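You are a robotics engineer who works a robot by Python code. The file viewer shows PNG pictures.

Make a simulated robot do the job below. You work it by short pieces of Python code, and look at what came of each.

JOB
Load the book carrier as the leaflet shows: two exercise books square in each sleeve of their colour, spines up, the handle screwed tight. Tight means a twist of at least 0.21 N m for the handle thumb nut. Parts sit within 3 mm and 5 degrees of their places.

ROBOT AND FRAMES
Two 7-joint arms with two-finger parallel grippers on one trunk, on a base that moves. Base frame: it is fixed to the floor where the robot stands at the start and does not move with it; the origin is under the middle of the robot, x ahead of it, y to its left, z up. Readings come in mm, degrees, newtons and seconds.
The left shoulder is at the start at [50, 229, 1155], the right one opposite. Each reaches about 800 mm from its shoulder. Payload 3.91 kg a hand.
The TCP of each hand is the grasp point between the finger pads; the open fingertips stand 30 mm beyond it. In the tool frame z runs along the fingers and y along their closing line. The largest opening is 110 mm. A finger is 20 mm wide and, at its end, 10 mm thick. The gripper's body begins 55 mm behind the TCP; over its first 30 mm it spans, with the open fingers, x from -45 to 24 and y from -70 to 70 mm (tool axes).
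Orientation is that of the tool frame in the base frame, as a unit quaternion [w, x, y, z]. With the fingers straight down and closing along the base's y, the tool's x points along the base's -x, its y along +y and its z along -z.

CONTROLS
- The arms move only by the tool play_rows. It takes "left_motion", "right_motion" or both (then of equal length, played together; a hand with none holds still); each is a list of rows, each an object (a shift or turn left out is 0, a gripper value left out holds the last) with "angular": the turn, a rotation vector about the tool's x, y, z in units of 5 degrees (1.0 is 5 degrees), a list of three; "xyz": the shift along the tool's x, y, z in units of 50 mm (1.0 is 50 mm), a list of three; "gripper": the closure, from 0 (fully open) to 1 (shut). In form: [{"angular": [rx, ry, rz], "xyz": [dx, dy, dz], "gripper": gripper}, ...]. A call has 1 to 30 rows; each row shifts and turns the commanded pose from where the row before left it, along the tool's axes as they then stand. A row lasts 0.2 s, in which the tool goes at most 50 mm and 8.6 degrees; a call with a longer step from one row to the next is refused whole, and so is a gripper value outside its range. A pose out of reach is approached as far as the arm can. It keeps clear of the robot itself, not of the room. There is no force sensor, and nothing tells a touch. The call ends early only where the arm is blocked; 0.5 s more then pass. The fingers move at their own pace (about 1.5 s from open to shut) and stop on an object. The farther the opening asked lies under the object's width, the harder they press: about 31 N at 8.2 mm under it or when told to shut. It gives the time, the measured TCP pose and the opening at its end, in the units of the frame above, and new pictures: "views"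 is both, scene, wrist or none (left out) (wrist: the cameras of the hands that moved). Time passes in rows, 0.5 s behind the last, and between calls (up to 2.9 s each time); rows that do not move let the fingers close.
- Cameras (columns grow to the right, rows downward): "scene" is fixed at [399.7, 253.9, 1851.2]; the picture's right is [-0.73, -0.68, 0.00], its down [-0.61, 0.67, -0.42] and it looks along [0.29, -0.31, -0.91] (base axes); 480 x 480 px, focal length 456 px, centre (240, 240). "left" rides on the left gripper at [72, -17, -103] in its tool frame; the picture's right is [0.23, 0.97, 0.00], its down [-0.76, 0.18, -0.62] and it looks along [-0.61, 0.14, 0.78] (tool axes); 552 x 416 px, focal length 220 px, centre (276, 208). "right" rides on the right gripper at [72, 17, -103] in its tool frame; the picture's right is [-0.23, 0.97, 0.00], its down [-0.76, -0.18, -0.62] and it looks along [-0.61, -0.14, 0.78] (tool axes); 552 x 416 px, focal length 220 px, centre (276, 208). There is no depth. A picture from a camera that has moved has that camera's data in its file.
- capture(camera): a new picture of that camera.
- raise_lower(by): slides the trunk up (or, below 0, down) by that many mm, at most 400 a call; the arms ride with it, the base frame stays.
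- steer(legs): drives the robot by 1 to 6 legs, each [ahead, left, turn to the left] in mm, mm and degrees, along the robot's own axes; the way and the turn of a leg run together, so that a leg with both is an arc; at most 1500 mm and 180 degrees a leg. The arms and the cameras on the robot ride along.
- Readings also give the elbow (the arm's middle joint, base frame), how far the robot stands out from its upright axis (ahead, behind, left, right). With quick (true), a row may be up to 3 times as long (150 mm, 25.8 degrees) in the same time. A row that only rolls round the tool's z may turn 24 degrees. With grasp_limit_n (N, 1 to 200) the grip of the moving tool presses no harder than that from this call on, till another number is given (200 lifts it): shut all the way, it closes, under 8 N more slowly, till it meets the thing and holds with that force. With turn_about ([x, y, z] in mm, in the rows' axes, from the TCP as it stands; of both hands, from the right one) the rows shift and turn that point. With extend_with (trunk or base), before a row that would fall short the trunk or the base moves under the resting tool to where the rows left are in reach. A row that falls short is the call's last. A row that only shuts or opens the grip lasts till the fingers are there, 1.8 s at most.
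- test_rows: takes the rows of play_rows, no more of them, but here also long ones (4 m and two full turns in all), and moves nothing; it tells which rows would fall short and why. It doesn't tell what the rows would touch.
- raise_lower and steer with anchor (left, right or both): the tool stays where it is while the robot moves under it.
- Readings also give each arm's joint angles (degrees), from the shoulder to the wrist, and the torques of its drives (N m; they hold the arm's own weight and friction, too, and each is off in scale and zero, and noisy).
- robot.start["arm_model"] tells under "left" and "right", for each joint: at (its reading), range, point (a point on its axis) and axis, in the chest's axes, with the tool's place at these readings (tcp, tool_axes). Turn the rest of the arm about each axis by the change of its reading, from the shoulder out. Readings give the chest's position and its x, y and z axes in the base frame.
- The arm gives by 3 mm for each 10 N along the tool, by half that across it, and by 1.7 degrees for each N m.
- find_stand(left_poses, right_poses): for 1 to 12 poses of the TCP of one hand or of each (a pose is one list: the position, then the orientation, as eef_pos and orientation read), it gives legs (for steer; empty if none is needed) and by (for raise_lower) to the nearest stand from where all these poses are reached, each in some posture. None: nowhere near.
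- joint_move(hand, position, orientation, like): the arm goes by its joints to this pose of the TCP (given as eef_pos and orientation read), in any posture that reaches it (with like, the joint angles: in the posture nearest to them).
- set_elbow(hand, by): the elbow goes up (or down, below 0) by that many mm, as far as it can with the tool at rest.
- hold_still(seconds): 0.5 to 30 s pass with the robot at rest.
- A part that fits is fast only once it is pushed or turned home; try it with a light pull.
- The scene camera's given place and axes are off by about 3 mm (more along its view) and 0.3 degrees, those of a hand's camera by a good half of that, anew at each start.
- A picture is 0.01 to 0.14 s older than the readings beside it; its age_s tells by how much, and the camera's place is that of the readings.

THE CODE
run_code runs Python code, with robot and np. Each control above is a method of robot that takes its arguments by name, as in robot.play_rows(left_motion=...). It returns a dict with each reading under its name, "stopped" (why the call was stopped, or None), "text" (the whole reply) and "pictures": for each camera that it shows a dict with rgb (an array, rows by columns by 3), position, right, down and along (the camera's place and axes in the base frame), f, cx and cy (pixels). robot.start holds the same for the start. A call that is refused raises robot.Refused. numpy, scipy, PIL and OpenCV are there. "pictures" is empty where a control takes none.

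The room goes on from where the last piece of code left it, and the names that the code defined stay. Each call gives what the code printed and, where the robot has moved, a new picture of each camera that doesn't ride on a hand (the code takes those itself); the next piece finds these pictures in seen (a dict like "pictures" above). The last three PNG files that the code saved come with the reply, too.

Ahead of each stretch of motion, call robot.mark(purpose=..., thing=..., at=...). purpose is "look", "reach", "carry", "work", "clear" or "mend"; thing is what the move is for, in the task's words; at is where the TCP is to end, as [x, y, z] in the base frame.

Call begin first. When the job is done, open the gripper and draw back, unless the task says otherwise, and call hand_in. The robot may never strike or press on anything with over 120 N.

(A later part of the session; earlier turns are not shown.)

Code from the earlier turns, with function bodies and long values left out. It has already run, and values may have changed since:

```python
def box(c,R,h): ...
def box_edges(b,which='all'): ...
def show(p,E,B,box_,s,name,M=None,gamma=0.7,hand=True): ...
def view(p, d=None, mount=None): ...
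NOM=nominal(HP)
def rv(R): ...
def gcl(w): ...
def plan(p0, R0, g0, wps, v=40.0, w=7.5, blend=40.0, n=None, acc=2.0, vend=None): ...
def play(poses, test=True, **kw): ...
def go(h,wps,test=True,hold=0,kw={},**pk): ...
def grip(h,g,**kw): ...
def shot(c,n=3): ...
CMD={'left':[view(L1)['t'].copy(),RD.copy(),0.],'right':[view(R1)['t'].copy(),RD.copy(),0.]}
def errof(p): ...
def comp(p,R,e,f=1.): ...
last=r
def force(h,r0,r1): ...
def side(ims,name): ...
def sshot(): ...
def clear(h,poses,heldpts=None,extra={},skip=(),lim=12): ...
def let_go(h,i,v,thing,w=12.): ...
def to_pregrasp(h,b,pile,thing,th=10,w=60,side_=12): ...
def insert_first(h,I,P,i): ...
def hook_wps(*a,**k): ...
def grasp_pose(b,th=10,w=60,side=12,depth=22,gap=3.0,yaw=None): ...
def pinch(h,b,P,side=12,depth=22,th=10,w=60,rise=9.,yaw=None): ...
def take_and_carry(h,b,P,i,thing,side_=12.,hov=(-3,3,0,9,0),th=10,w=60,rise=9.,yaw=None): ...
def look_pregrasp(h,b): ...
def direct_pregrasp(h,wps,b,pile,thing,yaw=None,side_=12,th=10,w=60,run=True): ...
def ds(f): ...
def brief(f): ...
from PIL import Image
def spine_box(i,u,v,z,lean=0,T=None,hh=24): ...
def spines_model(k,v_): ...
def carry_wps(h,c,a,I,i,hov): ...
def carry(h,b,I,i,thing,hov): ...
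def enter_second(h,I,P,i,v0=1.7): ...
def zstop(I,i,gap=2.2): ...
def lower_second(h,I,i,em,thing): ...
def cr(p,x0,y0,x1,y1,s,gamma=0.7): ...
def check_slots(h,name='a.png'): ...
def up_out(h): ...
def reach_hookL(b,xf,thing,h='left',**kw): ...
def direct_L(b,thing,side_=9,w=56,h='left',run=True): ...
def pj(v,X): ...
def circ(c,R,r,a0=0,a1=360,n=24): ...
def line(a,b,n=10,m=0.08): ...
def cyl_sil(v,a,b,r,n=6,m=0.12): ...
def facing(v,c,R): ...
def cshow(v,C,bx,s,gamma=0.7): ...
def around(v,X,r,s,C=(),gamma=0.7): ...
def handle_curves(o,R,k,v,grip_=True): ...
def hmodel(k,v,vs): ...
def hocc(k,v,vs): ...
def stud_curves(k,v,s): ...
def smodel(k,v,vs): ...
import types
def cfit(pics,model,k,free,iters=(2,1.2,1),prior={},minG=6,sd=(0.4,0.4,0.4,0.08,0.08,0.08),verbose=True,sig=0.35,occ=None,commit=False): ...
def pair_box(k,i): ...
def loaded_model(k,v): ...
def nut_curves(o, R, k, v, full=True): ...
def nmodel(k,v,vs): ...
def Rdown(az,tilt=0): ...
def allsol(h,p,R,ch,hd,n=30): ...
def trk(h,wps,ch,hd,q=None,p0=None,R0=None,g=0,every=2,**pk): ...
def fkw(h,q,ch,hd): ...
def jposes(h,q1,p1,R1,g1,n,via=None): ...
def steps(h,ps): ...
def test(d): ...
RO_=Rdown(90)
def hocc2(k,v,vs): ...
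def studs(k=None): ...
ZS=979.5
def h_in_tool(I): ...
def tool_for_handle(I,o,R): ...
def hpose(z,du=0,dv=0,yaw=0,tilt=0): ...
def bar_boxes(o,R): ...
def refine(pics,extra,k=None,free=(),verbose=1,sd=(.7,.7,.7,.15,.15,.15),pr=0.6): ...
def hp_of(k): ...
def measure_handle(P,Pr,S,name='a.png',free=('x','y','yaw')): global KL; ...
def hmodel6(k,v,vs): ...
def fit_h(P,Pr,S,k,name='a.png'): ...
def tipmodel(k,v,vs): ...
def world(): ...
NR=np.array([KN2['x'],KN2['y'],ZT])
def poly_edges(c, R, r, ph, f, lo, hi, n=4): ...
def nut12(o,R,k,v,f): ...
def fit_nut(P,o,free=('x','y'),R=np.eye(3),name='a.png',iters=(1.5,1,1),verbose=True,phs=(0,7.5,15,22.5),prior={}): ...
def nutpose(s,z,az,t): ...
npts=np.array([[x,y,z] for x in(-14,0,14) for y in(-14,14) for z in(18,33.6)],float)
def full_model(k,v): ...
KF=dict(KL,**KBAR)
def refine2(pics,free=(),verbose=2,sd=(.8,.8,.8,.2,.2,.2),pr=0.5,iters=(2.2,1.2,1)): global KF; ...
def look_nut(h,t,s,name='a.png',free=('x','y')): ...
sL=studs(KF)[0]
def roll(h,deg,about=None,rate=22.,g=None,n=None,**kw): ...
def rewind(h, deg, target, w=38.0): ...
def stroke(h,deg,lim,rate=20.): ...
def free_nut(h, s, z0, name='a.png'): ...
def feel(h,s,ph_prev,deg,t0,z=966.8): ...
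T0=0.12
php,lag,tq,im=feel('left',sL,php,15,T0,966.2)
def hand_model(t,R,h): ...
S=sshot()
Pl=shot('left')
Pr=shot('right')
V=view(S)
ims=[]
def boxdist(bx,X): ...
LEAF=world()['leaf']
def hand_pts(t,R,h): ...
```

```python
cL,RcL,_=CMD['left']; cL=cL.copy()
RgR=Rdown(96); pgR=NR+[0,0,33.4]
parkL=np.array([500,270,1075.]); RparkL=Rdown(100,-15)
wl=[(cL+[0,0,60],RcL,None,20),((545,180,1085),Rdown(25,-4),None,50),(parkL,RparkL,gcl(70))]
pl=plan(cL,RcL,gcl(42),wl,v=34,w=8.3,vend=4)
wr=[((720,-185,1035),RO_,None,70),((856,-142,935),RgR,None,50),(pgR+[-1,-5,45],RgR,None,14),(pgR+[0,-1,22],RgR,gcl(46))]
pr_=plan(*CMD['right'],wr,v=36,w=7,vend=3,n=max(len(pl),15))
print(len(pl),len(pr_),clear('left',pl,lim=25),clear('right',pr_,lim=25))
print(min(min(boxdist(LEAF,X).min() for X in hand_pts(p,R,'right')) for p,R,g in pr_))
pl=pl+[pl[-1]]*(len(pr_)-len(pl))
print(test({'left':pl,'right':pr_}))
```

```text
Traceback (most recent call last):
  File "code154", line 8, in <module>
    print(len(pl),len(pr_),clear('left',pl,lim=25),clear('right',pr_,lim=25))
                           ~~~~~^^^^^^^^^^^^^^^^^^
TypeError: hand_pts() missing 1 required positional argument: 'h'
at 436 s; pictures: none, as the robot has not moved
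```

```python
brief(clear)
new={'hand_model','boxdist','line','circ','roll','steps','test','facing','around','studs','refine','stroke','pj','cr','feel','rewind','trk','hpose'}
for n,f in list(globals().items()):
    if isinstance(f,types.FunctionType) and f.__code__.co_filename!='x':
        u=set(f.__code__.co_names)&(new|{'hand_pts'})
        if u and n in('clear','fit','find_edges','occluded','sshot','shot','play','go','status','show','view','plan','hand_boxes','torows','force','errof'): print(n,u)
```

```text
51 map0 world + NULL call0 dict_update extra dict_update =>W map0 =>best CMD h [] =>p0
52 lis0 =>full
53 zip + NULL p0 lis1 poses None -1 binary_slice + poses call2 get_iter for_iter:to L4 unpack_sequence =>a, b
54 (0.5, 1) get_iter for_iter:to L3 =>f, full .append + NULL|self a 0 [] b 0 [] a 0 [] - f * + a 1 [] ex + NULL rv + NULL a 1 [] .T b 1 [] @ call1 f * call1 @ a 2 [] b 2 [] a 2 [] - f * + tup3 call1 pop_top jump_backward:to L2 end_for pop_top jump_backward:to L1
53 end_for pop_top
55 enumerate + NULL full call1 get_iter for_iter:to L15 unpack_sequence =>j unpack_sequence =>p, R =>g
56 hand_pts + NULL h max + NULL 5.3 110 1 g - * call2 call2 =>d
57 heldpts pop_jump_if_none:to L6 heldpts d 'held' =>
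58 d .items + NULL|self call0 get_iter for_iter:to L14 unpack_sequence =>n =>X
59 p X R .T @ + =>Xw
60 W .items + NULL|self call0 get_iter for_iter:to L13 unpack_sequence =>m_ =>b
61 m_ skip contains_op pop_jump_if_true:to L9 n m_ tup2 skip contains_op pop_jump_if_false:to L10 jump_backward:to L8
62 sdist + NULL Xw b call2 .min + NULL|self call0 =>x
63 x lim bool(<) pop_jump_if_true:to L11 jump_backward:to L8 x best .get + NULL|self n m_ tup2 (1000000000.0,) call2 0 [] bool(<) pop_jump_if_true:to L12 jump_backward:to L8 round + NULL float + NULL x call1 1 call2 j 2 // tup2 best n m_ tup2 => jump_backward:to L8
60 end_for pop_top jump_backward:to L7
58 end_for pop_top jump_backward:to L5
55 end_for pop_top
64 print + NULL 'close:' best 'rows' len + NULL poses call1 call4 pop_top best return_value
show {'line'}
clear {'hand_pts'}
at 436 s; pictures: none, as the robot has not moved
```

```python
hand_cloud=hand_pts
def hand_pts(h,w):
    def cl(bx,n=(3,5,3)):
        G=np.array([[a,b,c] for a in np.linspace(-1,1,n[0]) for b in np.linspace(-1,1,n[1]) for c in np.linspace(-1,1,n[2])]); return bx[0]+(G*bx[2])@bx[1].T
    I3=np.eye(3); z=np.zeros(3); hm=hand_model(z,I3,h)
    f=np.concatenate([cl(box((0,s*(w/2+5),15),I3,(10,5,15)),(3,2,4)) for s in(-1,1)]+[cl(box((0,s*(w/2+7.5),-27),I3,(10,7.5,27)),(3,2,5)) for s in(-1,1)])
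    return {'fing':f,'body':np.concatenate([cl(box((0,0,-82),I3,(24,62,27)),(3,9,4)),cl(hm[3])]),'cam':cl(hm[0],(3,3,3))}
print(len(pl),len(pr_),clear('left',pl,lim=25),clear('right',pr_,lim=25))
print(min(min(boxdist(LEAF,X).min() for X in hand_cloud(p,R,'right')) for p,R,g in pr_))
pl=pl+[pl[-1]]*(len(pr_)-len(pl))
print(test({'left':pl,'right':pr_}))
```

```text
close: {('fing', 'postL'): (20.1, 0), ('fing', 'studpostL'): (3.6, 0), ('fing', 'bar'): (8.9, 0)} rows 23
close: {('body', 'leaf'): (9.8, 22), ('cam', 'leaf'): (20.6, 22)} rows 23
23 23 {('fing', 'postL'): (20.1, 0), ('fing', 'studpostL'): (3.6, 0), ('fing', 'bar'): (8.9, 0)} {('body', 'leaf'): (9.8, 22), ('cam', 'leaf'): (20.6, 22)}
10.003480780250982
every row is in reach
at 436 s; pictures: scene
```

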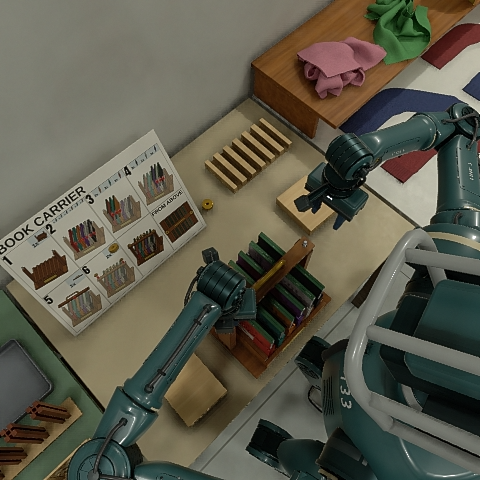

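```python
robot.mark(purpose='clear',thing='left thumb nut',at=parkL.tolist())
grip('left',gcl(42))
robot.mark(purpose='reach',thing='right thumb nut',at=pgR.tolist())
play({'left':pl,'right':pr_})
P=shot('right'); Pl=shot('left'); S=sshot()
side([cr(P,0,0,552,300,1.7),cr(Pl,0,0,552,300,1.7)],'b.png')
o,phn,im=fit_nut(P,NR,('x','y'),iters=(3,1.5,1),name='a.png'); print(errof(P)[0])
```

```text
left t=436.3 pos [575.8 108.1 998.7] err [-0.65  0.6  -2.9 ] rot [-0.04 -0.11 -0.18] w 42.1 q [88, 21, -82, 113, 91, -97, -143] elb [514, 400, 1150] ch 1157.6
left t=441.3 pos [ 500.9  269.1 1073.3] err [ 0.9 -0.9 -1.7] rot [ 0.19 -0.45  0.13] w 69.6 q [105, 68, -82, 134, 114, -87, -22] elb [317, 554, 1190] ch 1154.0
right t=441.3 pos [ 868.4 -121.6  835.3] err [ 0.7  -0.33 -0.6 ] rot [ 0.32  0.18 -0.16] w 46.5 q [71, 28, -76, 53, -106, 83, -62] elb [611, -273, 1064] ch 1154.0
  nut [ 868.36 -120.56  780.5 ] ph 23.3 in tool [ 0.88  0.24 54.55] {}
[ 0.65 -0.45 -0.85]
at 441 s; pictures: scene, b.png, a.png
```

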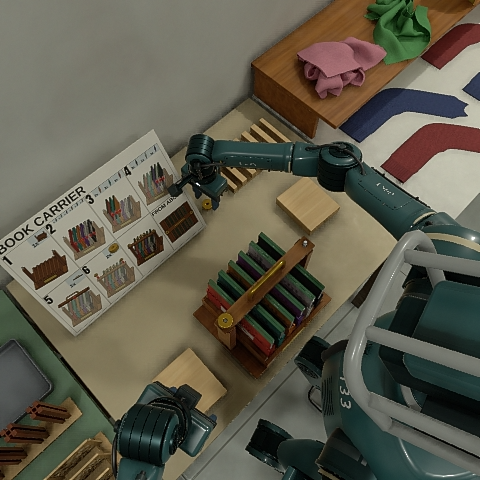

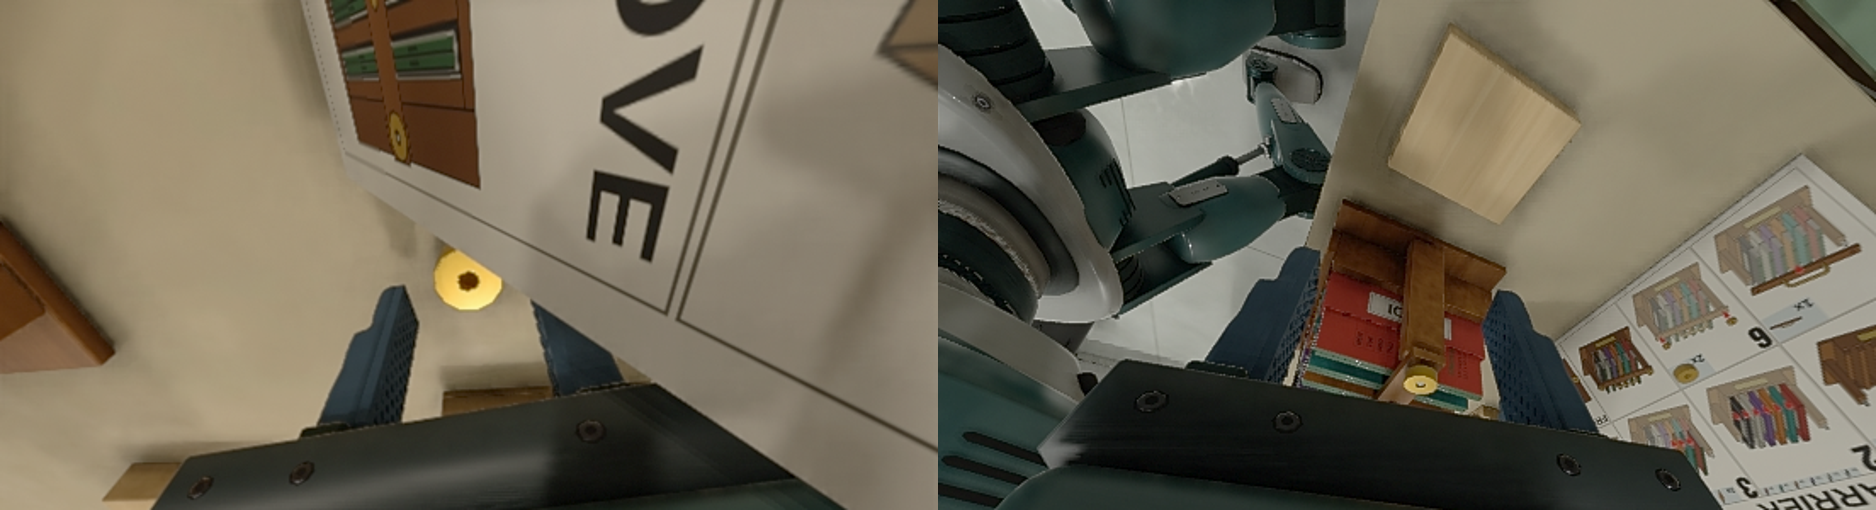

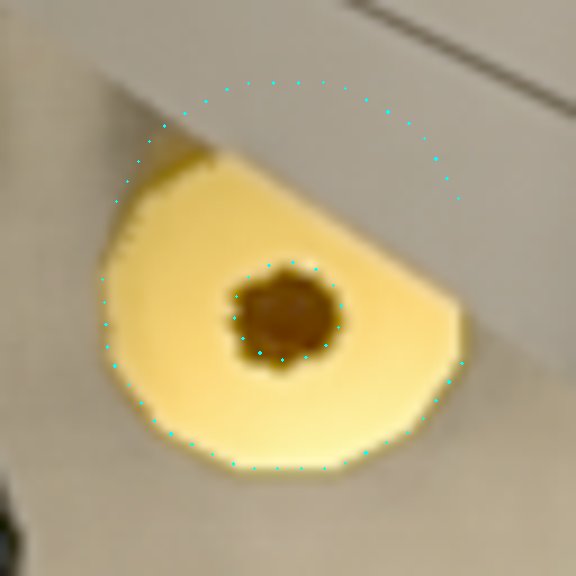

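```python
v=view(P); a=LEAF[0]+LEAF[1]@np.array([-1.5,-209,-151]); b=LEAF[0]+LEAF[1]@np.array([-1.5,-209,151]); c_=LEAF[0]+LEAF[1]@np.array([-1.5,-100,-151])
cshow(v,[line(a,a+(b-a)*0.52,60,0),line(a,c_,20,0)],(0,0,552,330),3).save('a.png')
print([round(boxdist(LEAF,X).min(),1) for X in hand_cloud(o+[0,0,33.4],RgR,'right')])
```

```text
[np.float64(9.2), np.float64(11.1), np.float64(7.9), np.float64(24.1)]
at 441 s; pictures: a.png
```

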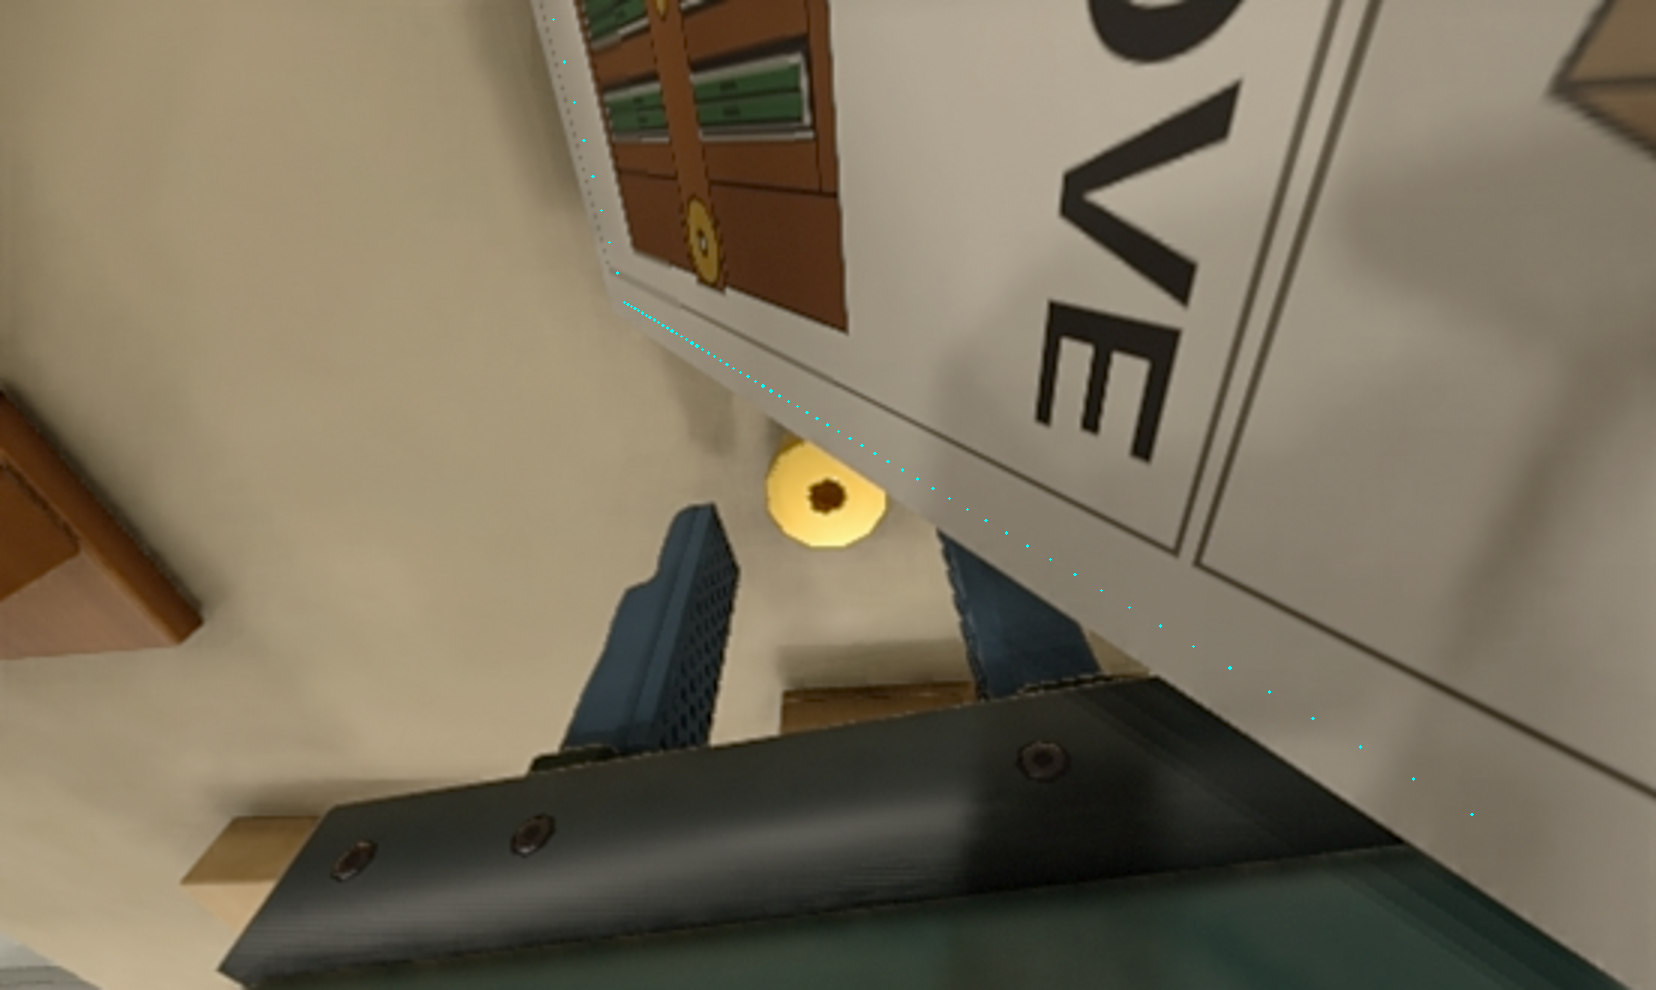

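```python
e=errof(P); RgR=Rdown(98); pg=o+[0,0,34.0]-3*RgR[:,1]
print([round(boxdist(LEAF,X).min(),1) for X in hand_cloud(pg,RgR,'right')])
pgc,_=comp(pg,RgR,(e[0]*0.8,np.eye(3))); r0=last
go('right',[(pgc,RgR,gcl(44))],v=9,w=2,vend=2)
print(force('right',r0,last))
grip('right',1.0)
P=shot('right'); v=view(P); print(v['t'],errof(P)[0])
cr(P,130,60,430,300,4).save('a.png')
```

```text
[np.float64(14.6), np.float64(9.7), np.float64(12.0), np.float64(28.1)]
right t=442.4 pos [ 866.2 -122.   813.4] err [ 1.33 -1.39 -1.78] rot [ 0.15  0.17 -0.13] w 44.3 q [69, 27, -77, 51, -106, 81, -65] elb [611, -269, 1056] ch 1154.0
[-0.17  0.06  0.45]
right t=443.2 pos [ 865.8 -121.5  813.4] err [ 0.93 -0.89 -1.78] rot [ 0.15  0.17 -0.13] w 27.3 q [69, 27, -77, 51, -106, 81, -64] elb [609, -266, 1053] ch 1154.0
[ 865.49 -121.09  813.35] [ 0.62 -0.48 -1.83]
at 443 s; pictures: scene, a.png
```

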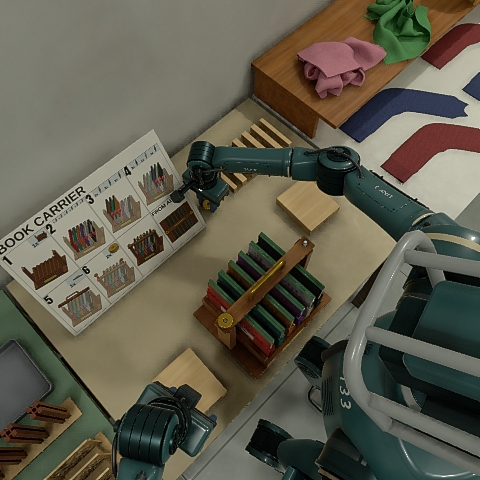

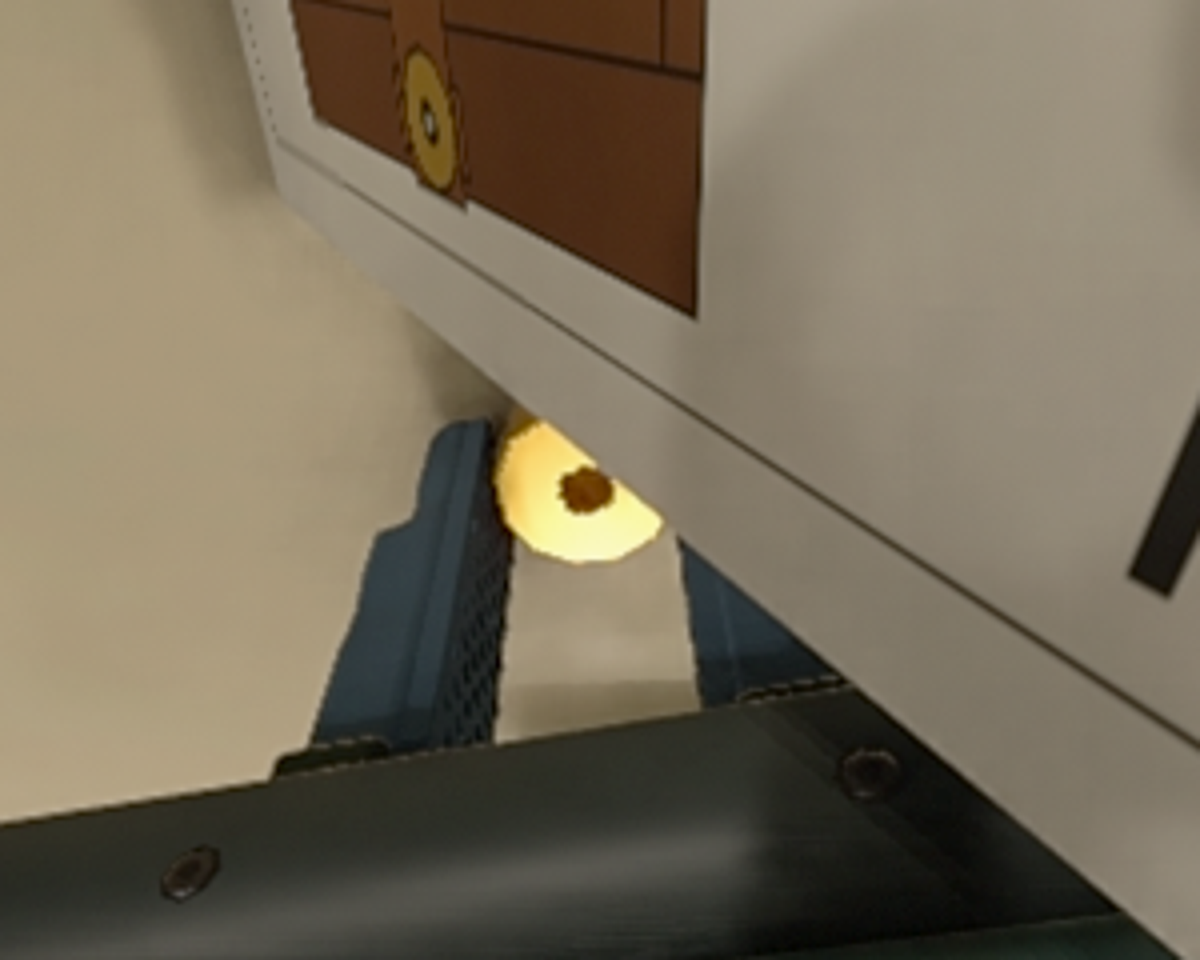

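```python
tR=np.array([0.4,0.,32.9]); sR=studs(KF)[1]+[0,0.2,0]
c,Rc,_=CMD['right']; c=c.copy()
ph,Rh=nutpose(sR,ZS+4.5,232,tR)
ps=plan(*CMD['right'],[(c+[-6,-8,40],Rc,None,20),((800,-160,975),Rdown(112),None,60),((660,-165,1055),Rdown(180),None,60),(ph+[4,-2,32],Rh,None,18),(ph,Rh,None)],v=38,w=8.2,vend=3)
print(len(ps),clear('right',ps,npts,lim=22))
print(min(min(boxdist(LEAF,X).min() for X in hand_cloud(p,R,'right')) for p,R,g in ps))
robot.mark(purpose='carry',thing='right thumb nut',at=nutpose(sR,970.5,232,tR)[0].tolist())
play({'right':ps})
print(last["right joints allow a turn about the tool's z of"])
NUTS=[sL,sR]
P=shot('right'); S=sshot(); Pl=shot('left')
refine2([S,P,Pl],('x','y','yaw','bx','by','ba'))
v=view(P); print(errof(P)[0],np.degrees(rv(errof(P)[1])))
o=v['t']+v['R']@tR; o3,ph3,im=fit_nut(P,o,name=None); print('stud',studs(KF)[1],'nut off',(o3-studs(KF)[1])[:2],o3[2]-ZS)
B,E=full_model(KF,v); side([show(v,E,B,(120,30,430,260),4,None),im],'a.png')
```

```text
close: {('fing', 'table'): (9.1, 0), ('body', 'leaf'): (9.5, 0), ('cam', 'leaf'): (18.1, 0), ('held', 'table'): (5.5, 0), ('fing', 'studpostR'): (6.9, 22), ('held', 'studpostR'): (8.6, 22), ('held', 'bar'): (16.6, 22), ('fing', 'bar'): (20.2, 22)} rows 23
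23 {('fing', 'table'): (9.1, 0), ('body', 'leaf'): (9.5, 0), ('cam', 'leaf'): (18.1, 0), ('held', 'table'): (5.5, 0), ('fing', 'studpostR'): (6.9, 22), ('held', 'studpostR'): (8.6, 22), ('held', 'bar'): (16.6, 22), ('fing', 'bar'): (20.2, 22)}
9.447519320132095
right t=448.3 pos [ 570.8 -132.  1014.4] err [ 1.29 -1.3  -2.5 ] rot [ 0.05 -0.1  -0.05] w 27.3 q [83, 61, -69, 137, -82, 102, -145] elb [534, -421, 1139] ch 1152.8
[320.0, -20.0]
x=572.52(0.10) y=-12.06(0.09) yaw=-1.61(0.05) bx=571.71(0.17) by=-10.99(0.17) ba=-1.66(0.11)
  scene 597 med 0.21;  right 465 med 0.23;  left 270 med 0.27;
   d [-0.61  0.17  0.2   0.13 -0.09  0.11]
   d [-0.64 -0.37 -0.1   0.01 -0.03  0.28]
[ 0.98 -0.58 -1.25] [ 0.1  -0.09  0.08]
  nut [ 570.67 -130.71  982.75] ph 17.4 in tool [-0.47  0.22 32.9 ] {}
stud [ 569.19 -131.11    0.  ] nut off [1.48 0.4 ] 3.2506874146729388
at 448 s; pictures: scene, a.png
```

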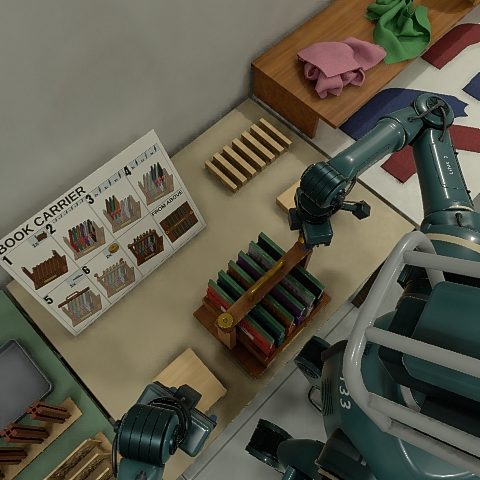

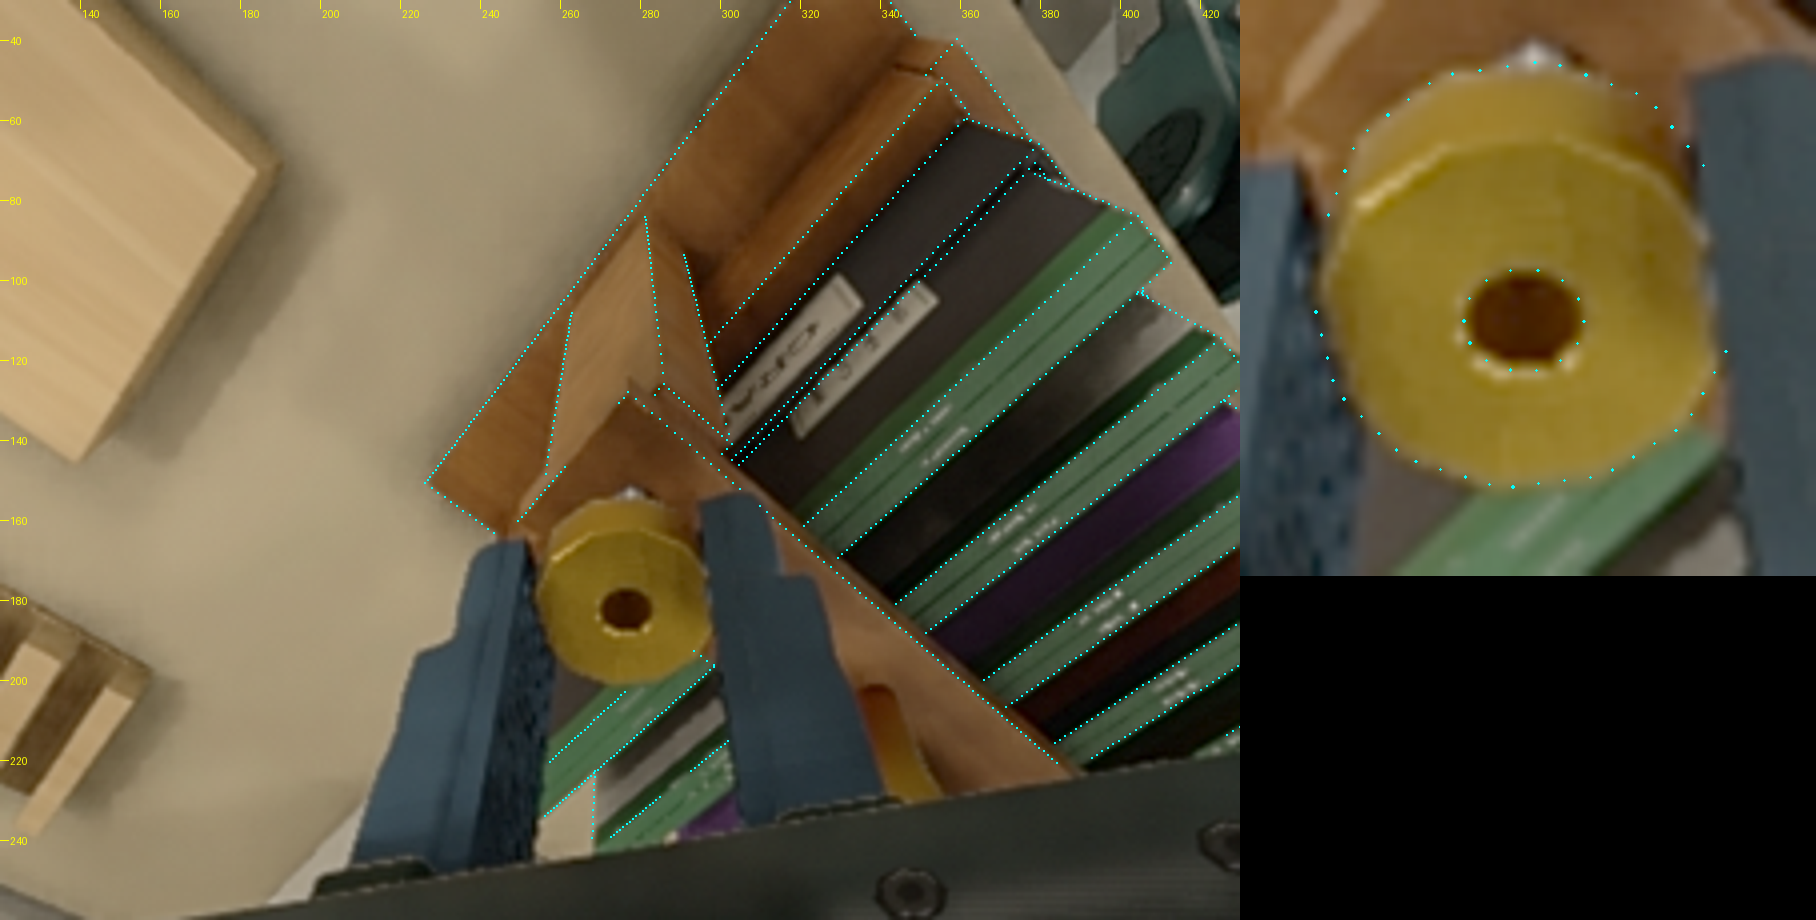

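```python
sR=studs(KF)[1]; tR=np.array([-0.47,0.2,32.9])
print(pj(v,circ(sR+[0,0,966.6],np.eye(3),4.0,facing(v,sR,np.eye(3))-1,facing(v,sR,np.eye(3))+1,2)[0]))
c,Rc,_=CMD['right']; c=c.copy(); r0=last
go('right',[(c+[-1.4,-0.2,-1.2],Rc,None,0.8),(c+[-1.4,-0.2,-8],Rc,None)],v=2.5,w=1)
print(force('right',r0,last),last['right_joint torques'])
P,o3,ph3=look_nut('right',tR,sR)
```

```text
[[277.24 153.11]
 [277.05 153.12]]
right t=449.5 pos [ 570.8 -132.  1008.1] err [ 2.69 -1.1  -0.8 ] rot [-0.26  0.   -0.05] w 27.3 q [82, 61, -70, 138, -83, 102, -145] elb [535, -420, 1137] ch 1152.8
[-1.92 -1.71  0.83] [8.27, 1.44, 4.59, -0.54, -0.37, -0.36, -0.01]
  e [ 0.8  -0.39  0.43] [-0.08 -0.03 -0.02] nut off [-0.16  0.27] z 976.43 in tool [-0.45  0.23 32.9 ] ph 16.9
at 450 s; pictures: scene, a.png
```

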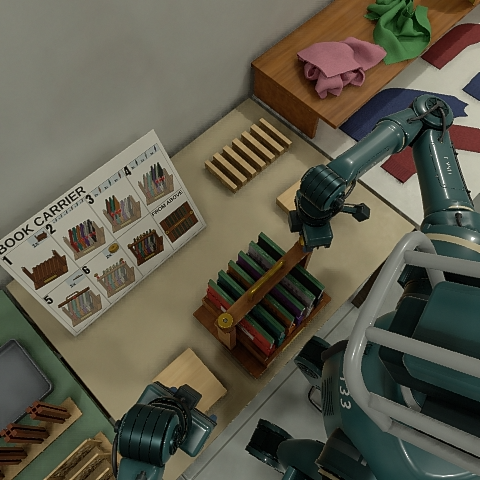

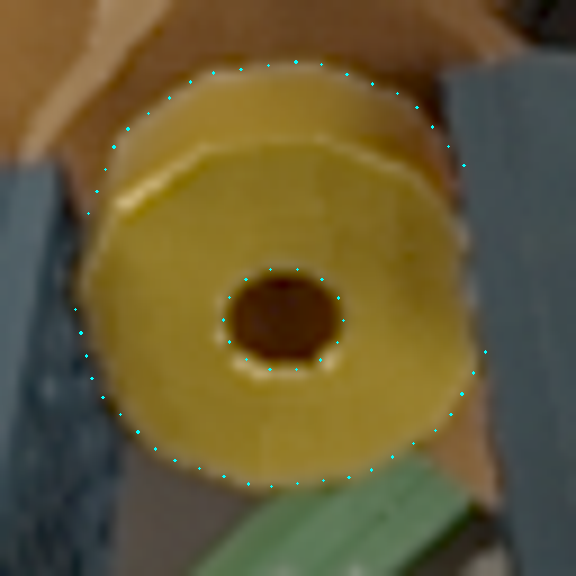

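```python
c,Rc,_=CMD['right']; c=c.copy(); rfree=last
go('right',[(c+[0,0,-8.7],Rc,None)],v=2.5,w=1)
F=force('right',rfree,last); print(F,last['right_joint torques'])
P,o3,ph3=look_nut('right',tR,sR,None)
assert 3<F[2]<20 and 969<o3[2]<973
robot.mark(purpose='work',thing='right thumb nut',at=(sR+[0,0,1000]).tolist())
roll('right',308,tR,rate=19.5)
print(force('right',rfree,last))
P,o3,ph3=look_nut('right',tR,sR)
```

```text
right t=450.9 pos [ 568.7 -132.3 1005.4] err [ 0.59 -1.4   5.2 ] rot [ 0.    0.   -0.15] w 27.3 q [81, 62, -70, 138, -84, 101, -145] elb [533, -423, 1134] ch 1152.4
[-1.47 -1.04 13.38] [4.96, 1.36, 1.71, -0.62, -0.55, -0.55, -0.07]
  e [ 0.32 -0.89  4.77] [ 0.04 -0.14 -0.01] nut off [-0.59 -0.2 ] z 972.07 in tool [-0.42  0.22 32.9 ] ph 16.8
right t=454.7 pos [ 569.4 -132.5 1002.5] err [ 0.85 -1.68  2.3 ] rot [-0.07 -0.09  0.13] w 27.3 q [84, 62, -75, 138, -84, 99, 162] elb [529, -428, 1148] ch 1157.2
   tq [5.9, 0.26, 2.59, 0.3, -0.17, -0.99, 0.05] None
[ 0.24 -3.48  9.39]
  e [ 0.77 -1.41  4.51] [-0.1  -0.21  0.09] nut off [-0.25 -1.05] z 971.81 in tool [-0.24  0.46 32.9 ] ph 3.5
at 455 s; pictures: scene, a.png
```

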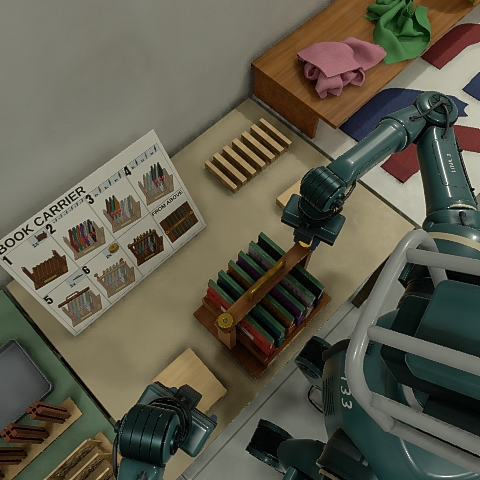

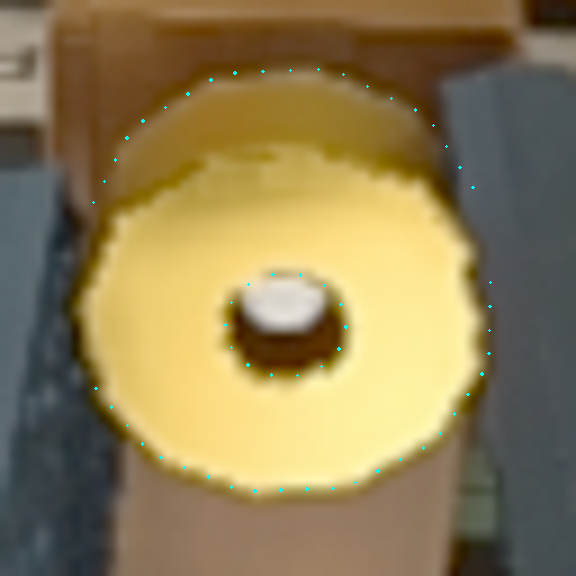

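```python
tgt=sR+[-0.7,0.7,0]; ims=[]; z0=970.5; T0=0.0; tot=308
for j in range(3):
    rop=rewind('right',315,tgt)
    P,o3,php,im=free_nut('right',sR,z0,None)
    r=stroke('right',315,200,rate=21); tot+=315
    print(force('right',rop,last))
    z0-=1.1
    php,lag,tq,im=feel('right',sR,php,315,T0,z0); ims.append(im)
    if abs(lag)>7 or tq>0.16 or last['right_grip_width']>28: break
side(ims,'a.png'); print(tot)
```

```text
right t=458.5 pos [ 570.5 -130.9  998.3] err [ 2.01 -0.49 -1.9 ] rot [ 0.14  0.21 -0.08] w 37.8 q [80, 61, -70, 138, -85, 101, -152] elb [536, -421, 1129] ch 1153.1
   tq [8.49, 1.88, 4.47, -0.29, -0.03, 0.19, -0.04] None
  e [ 0.7   0.32 -0.53] [0.28 0.12 0.26] nut off [-0.26 -0.09] z 970.82 in tool [ 1.18 -0.46 28.84] ph 6.4
right t=462.4 pos [ 569.8 -130.   998.2] err [ 1.31  0.41 -2.  ] rot [ 0.14  0.18 -0.19] w 27.0 q [84, 62, -76, 138, -85, 98, 162] elb [530, -426, 1144] ch 1156.9
   tq [8.93, 2.37, 5.43, -0.82, -0.35, 0.49, 0.08] None
[-1.19  1.77 -2.79]
  e [ 0.63 -0.2  -0.74] [ 0.02  0.04 -0.22] nut off [ 0.06 -0.11] z 969.20 in tool [ 0.64  0.01 30.26] ph 23.1
  lag 1.7 torque 0.08 width 27.0
right t=466.1 pos [ 570.1 -130.6  999. ] err [ 1.61 -0.19 -1.2 ] rot [0.04 0.16 0.33] w 38.0 q [79, 61, -70, 138, -86, 101, -153] elb [534, -422, 1128] ch 1157.2
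   tq [8.71, 1.61, 4.58, 0.17, 0.12, 0.3, 0.05] None
  e [ 1.07  0.16 -0.51] [0.19 0.04 0.55] nut off [-0.31 -0.07] z 969.69 in tool [ 1.22  0.04 30.  ] ph 20.8
right t=470.6 pos [ 568.9 -129.9  998.5] err [ 0.41  0.51 -1.7 ] rot [ 0.07  0.09 -0.1 ] w 26.9 q [85, 62, -77, 138, -85, 98, 162] elb [532, -424, 1150] ch 1157.3
   tq [11.78, 1.25, 7.37, -0.57, -0.05, 0.65, 0.04] None
[ -0.44   2.1  -12.05]
  e [ 0.54 -0.12 -0.7 ] [ 0.05  0.04 -0.11] nut off [-0.03 -0.1 ] z 968.23 in tool [ 0.72  0.02 31.26] ph 10.2
  lag 4.4 torque 0.04 width 26.9
right t=475.1 pos [ 570.2 -130.1  999.8] err [ 1.71  0.31 -0.4 ] rot [ 0.    0.   -0.02] w 38.2 q [78, 61, -69, 138, -86, 101, -152] elb [533, -421, 1131] ch 1156.9
   tq [8.04, 2.03, 4.37, -0.22, -0.08, 0.13, 0.0] None
  e [ 0.9  -0.11  0.13] [ 0.1  -0.05  0.07] nut off [-0.29 -0.09] z 968.47 in tool [ 0.89  0.07 31.86] ph 5.3
right t=479.0 pos [ 568.9 -130.5  999.7] err [ 0.41 -0.09 -0.5 ] rot [-0.02  0.16  0.06] w 27.4 q [84, 62, -75, 138, -85, 98, 162] elb [532, -426, 1143] ch 1155.3
   tq [8.59, 1.68, 5.26, -0.12, -0.08, 0.13, -0.04] None
[ 0.08  0.04 -3.24]
  e [ 0.51 -0.54 -0.01] [ 0.01 -0.07  0.1 ] nut off [-0.04 -0.14] z 967.10 in tool [ 0.32 -0.03 33.09] ph 21.3
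  lag 1.0 torque -0.04 width 27.4
1253
at 479 s; pictures: scene, a.png
```

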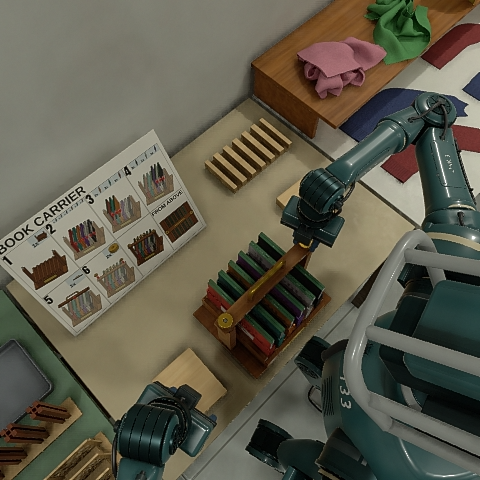

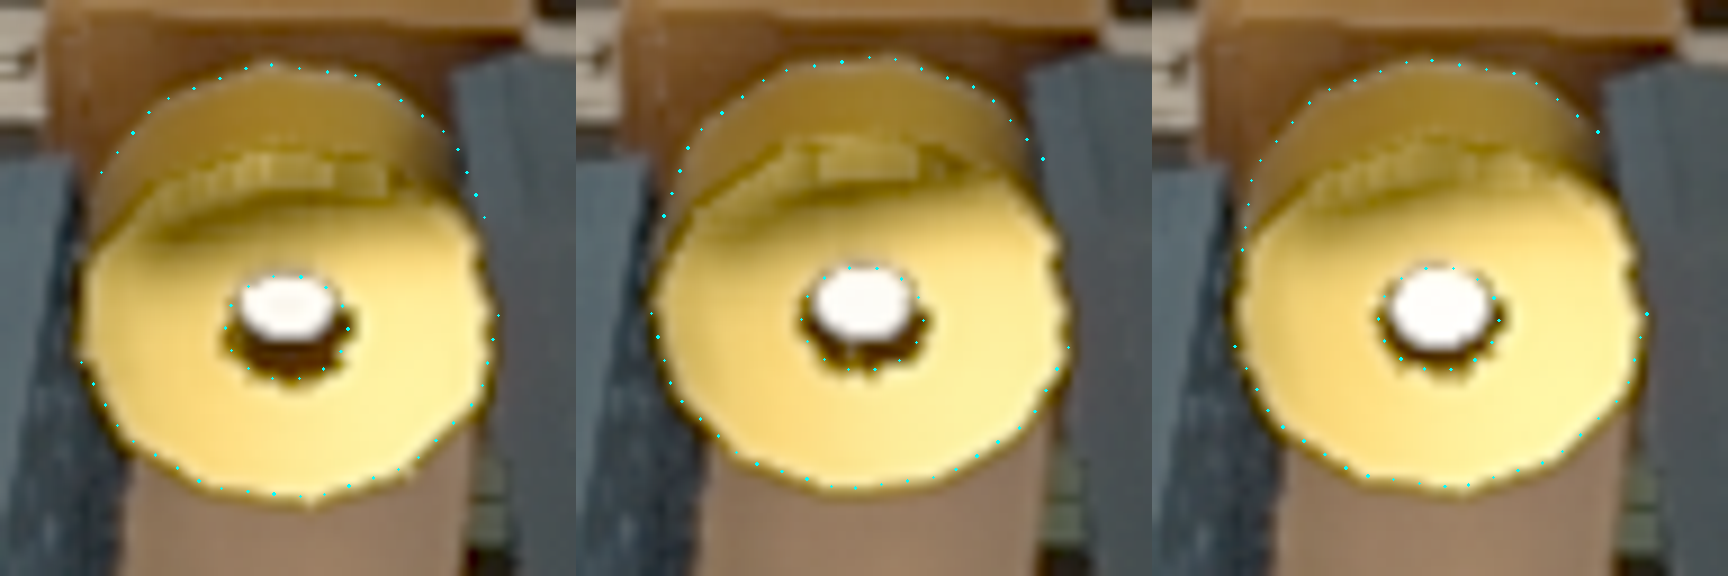

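```python
rop=rewind('right',315,tgt)
P,o3,php,im=free_nut('right',sR,967.2,None); T0=0.01; ims=[]
done=0
for j,d in enumerate([150,30,20,20,20,20,20,20,15]):
    r=stroke('right',d,200,rate=20) if j==0 else roll('right',d,rate=10)
    done+=d
    php,lag,tq,im=feel('right',sR,php,d,T0,966.5); ims.append(im); print('   turned',tot+done)
    if abs(lag)>7 or tq>0.2 or last['right_grip_width']>27.9: break
side(ims[-3:],'a.png')
```

```text
right t=482.8 pos [ 571.1 -129.9 1001. ] err [2.61 0.51 0.8 ] rot [0.2  0.11 0.33] w 37.7 q [78, 61, -69, 138, -86, 101, -153] elb [533, -422, 1129] ch 1156.5
   tq [8.05, 1.53, 4.29, -0.26, -0.05, 0.19, 0.01] None
  e [1.5  0.01 0.02] [ 0.21 -0.07  0.49] nut off [-0.22 -0.13] z 967.55 in tool [ 1.36  0.42 32.67] ph 20.7
right t=485.3 pos [ 569.7 -132.2  998.8] err [ 1.21 -1.79 -1.4 ] rot [-0.16  0.    0.03] w 27.1 q [82, 62, -72, 138, -85, 100, -2] elb [531, -425, 1134] ch 1152.4
   tq [8.59, 0.8, 5.31, -0.07, 0.05, -0.68, 0.06] None
  e [ 0.57 -0.85 -0.59] [-0.26 -0.22  0.03] nut off [-0.22  0.04] z 965.30 in tool [ 0.34 -0.22 34.31] ph 22.5
  lag 1.8 torque 0.05 width 27.1
   turned 1403
right t=486.2 pos [ 569.3 -132.   998.8] err [ 0.81 -1.59 -1.4 ] rot [-0.16  0.04  0.08] w 27.1 q [83, 62, -74, 138, -84, 100, 28] elb [531, -421, 1138] ch 1152.9
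   tq [9.16, 0.35, 5.31, -0.14, -0.01, -0.52, 0.06] None
  e [-0.37 -0.84 -1.24] [-0.1  -0.04 -0.02] nut off [-0.27  0.33] z 965.77 in tool [ 0.86  0.39 33.19] ph 19.4
  lag -3.1 torque 0.05 width 27.1
   turned 1433
right t=486.9 pos [ 569.4 -130.8  999.4] err [ 0.91 -0.39 -0.8 ] rot [-0.11 -0.04  0.37] w 27.1 q [83, 62, -74, 138, -84, 100, 47] elb [531, -421, 1138] ch 1152.9
   tq [8.52, 0.13, 5.22, -0.39, 0.07, -0.47, 0.29] None
  e [-0.26 -0.77 -0.46] [-0.1   0.06  0.33] nut off [-0.05  0.23] z 966.61 in tool [ 0.96  0.33 33.13] ph 0.8
  lag 1.4 torque 0.28 width 27.1
   turned 1453
at 487 s; pictures: scene, a.png
```

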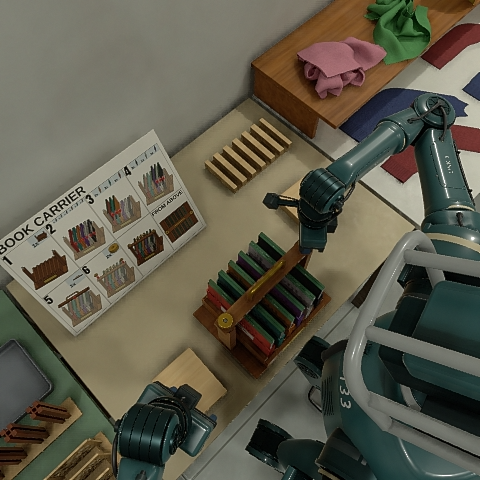

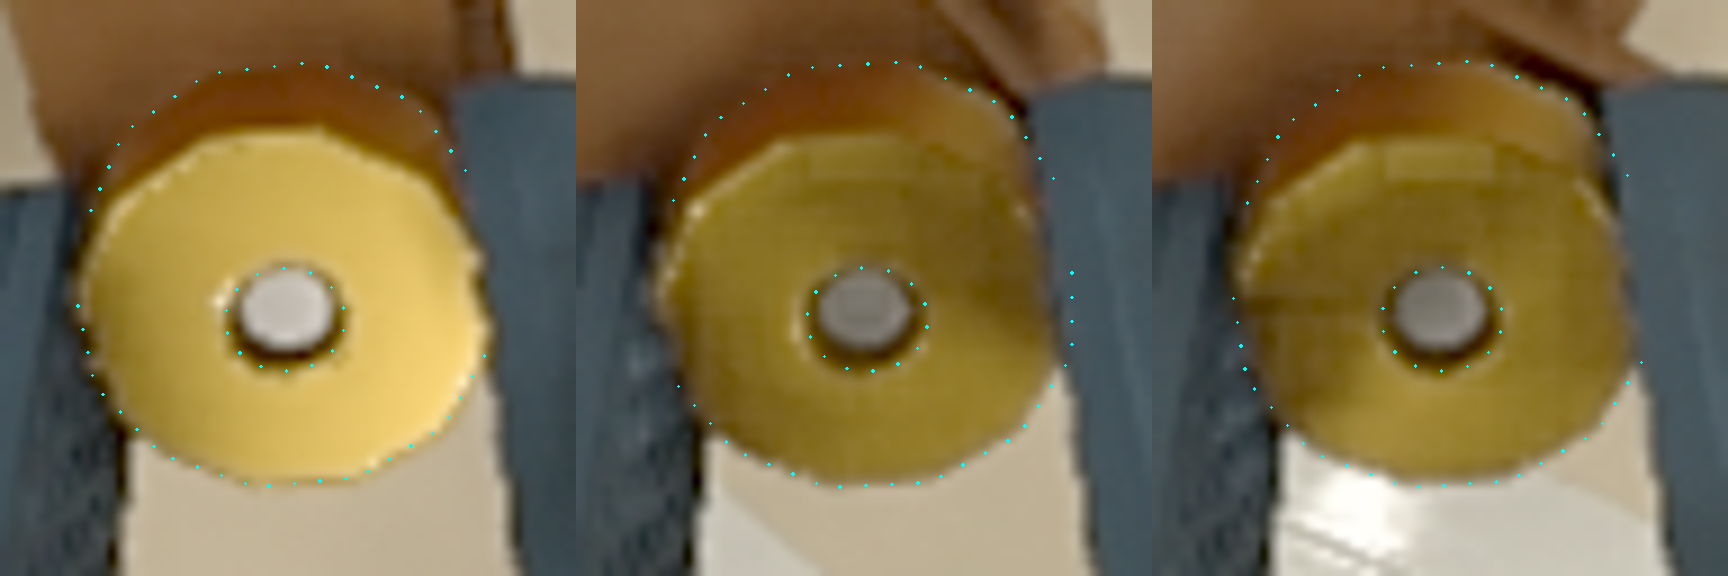

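```python
roll('right',8,rate=4)
php,lag,tq,im=feel('right',sR,php,8,T0,966.3); im.save('a.png')
```

```text
right t=487.7 pos [ 569.5 -130.6  999.4] err [ 1.01 -0.19 -0.8 ] rot [-0.2  0.3  0.8] w 27.2 q [83, 62, -74, 138, -84, 100, 55] elb [531, -423, 1137] ch 1152.9
   tq [8.7, 0.9, 5.44, -1.3, -0.25, -0.13, 0.45] None
  e [-0.35 -0.53 -0.78] [-0.14  0.22  0.66] nut off [-0.07  0.29] z 966.61 in tool [ 1.04  0.4  32.81] ph 23.7
  lag 1.0 torque 0.44 width 27.2
at 488 s; pictures: scene, a.png
```

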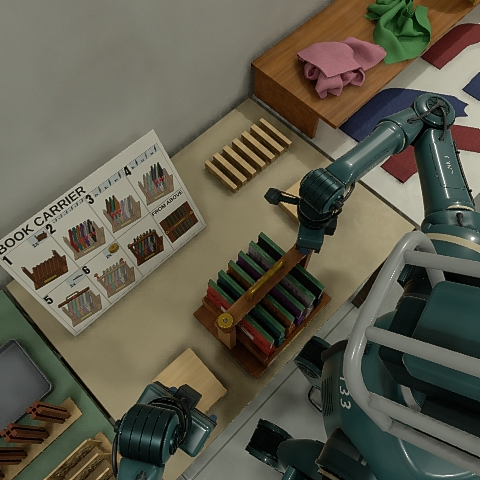

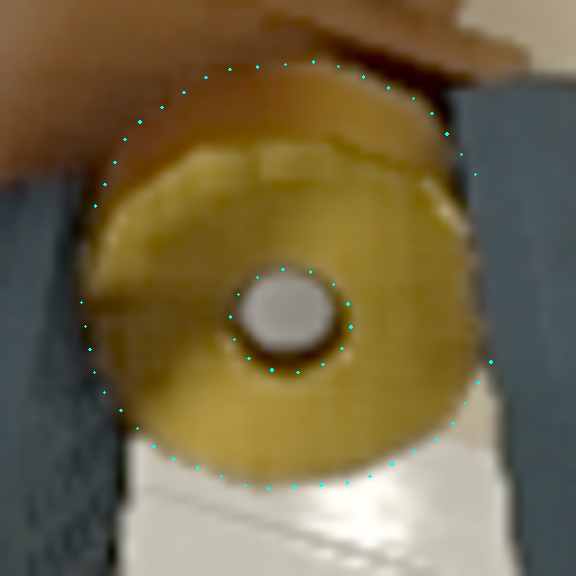

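```python
c,Rc,_=CMD['right']; c=c.copy(); endR=np.array([590,-285,1080.])
robot.mark(purpose='clear',thing='right thumb nut',at=endR.tolist())
grip('right',gcl(44))
P=shot('right'); refine2([sshot(),P],(),verbose=0); o,phr,im=fit_nut(P,sR+[0,0,966.5],name=None)
ps=plan(*CMD['right'],[(c+[0,0,62],Rc,None,22),(endR,Rc,gcl(80))],v=32,w=6,vend=4)
print(clear('right',ps,lim=20))
play({'right':ps})
S=sshot(); Pl=shot('left'); Pr=shot('right')
Image.fromarray(S['rgb']).resize((1200,1200),Image.BICUBIC).save('a.png')
side([cr(S,185,220,345,385,6),cr(Pl,190,100,360,260,6)],'b.png')
```

```text
right t=488.2 pos [ 569.  -131.3  999.8] err [ 0.51 -0.89 -0.4 ] rot [-0.28  0.16  0.1 ] w 44.7 q [83, 62, -74, 138, -84, 100, 55] elb [531, -423, 1137] ch 1153.7
  nut [ 568.97 -130.71  966.5 ] ph 24.9 in tool [-0.05  0.36 33.69] {}
close: {('fing', 'postR'): (19.0, 0), ('fing', 'studpostR'): (16.4, 0), ('fing', 'bar'): (7.3, 0)} rows 10
{('fing', 'postR'): (19.0, 0), ('fing', 'studpostR'): (16.4, 0), ('fing', 'bar'): (7.3, 0)}
right t=490.7 pos [ 590.6 -283.3 1080.4] err [0.6 1.7 0.4] rot [-0.14  0.08  0.1 ] w 79.7 q [88, 89, -63, 128, -74, 110, 21] elb [404, -495, 1164] ch 1154.6
at 491 s; pictures: scene, a.png, b.png
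```

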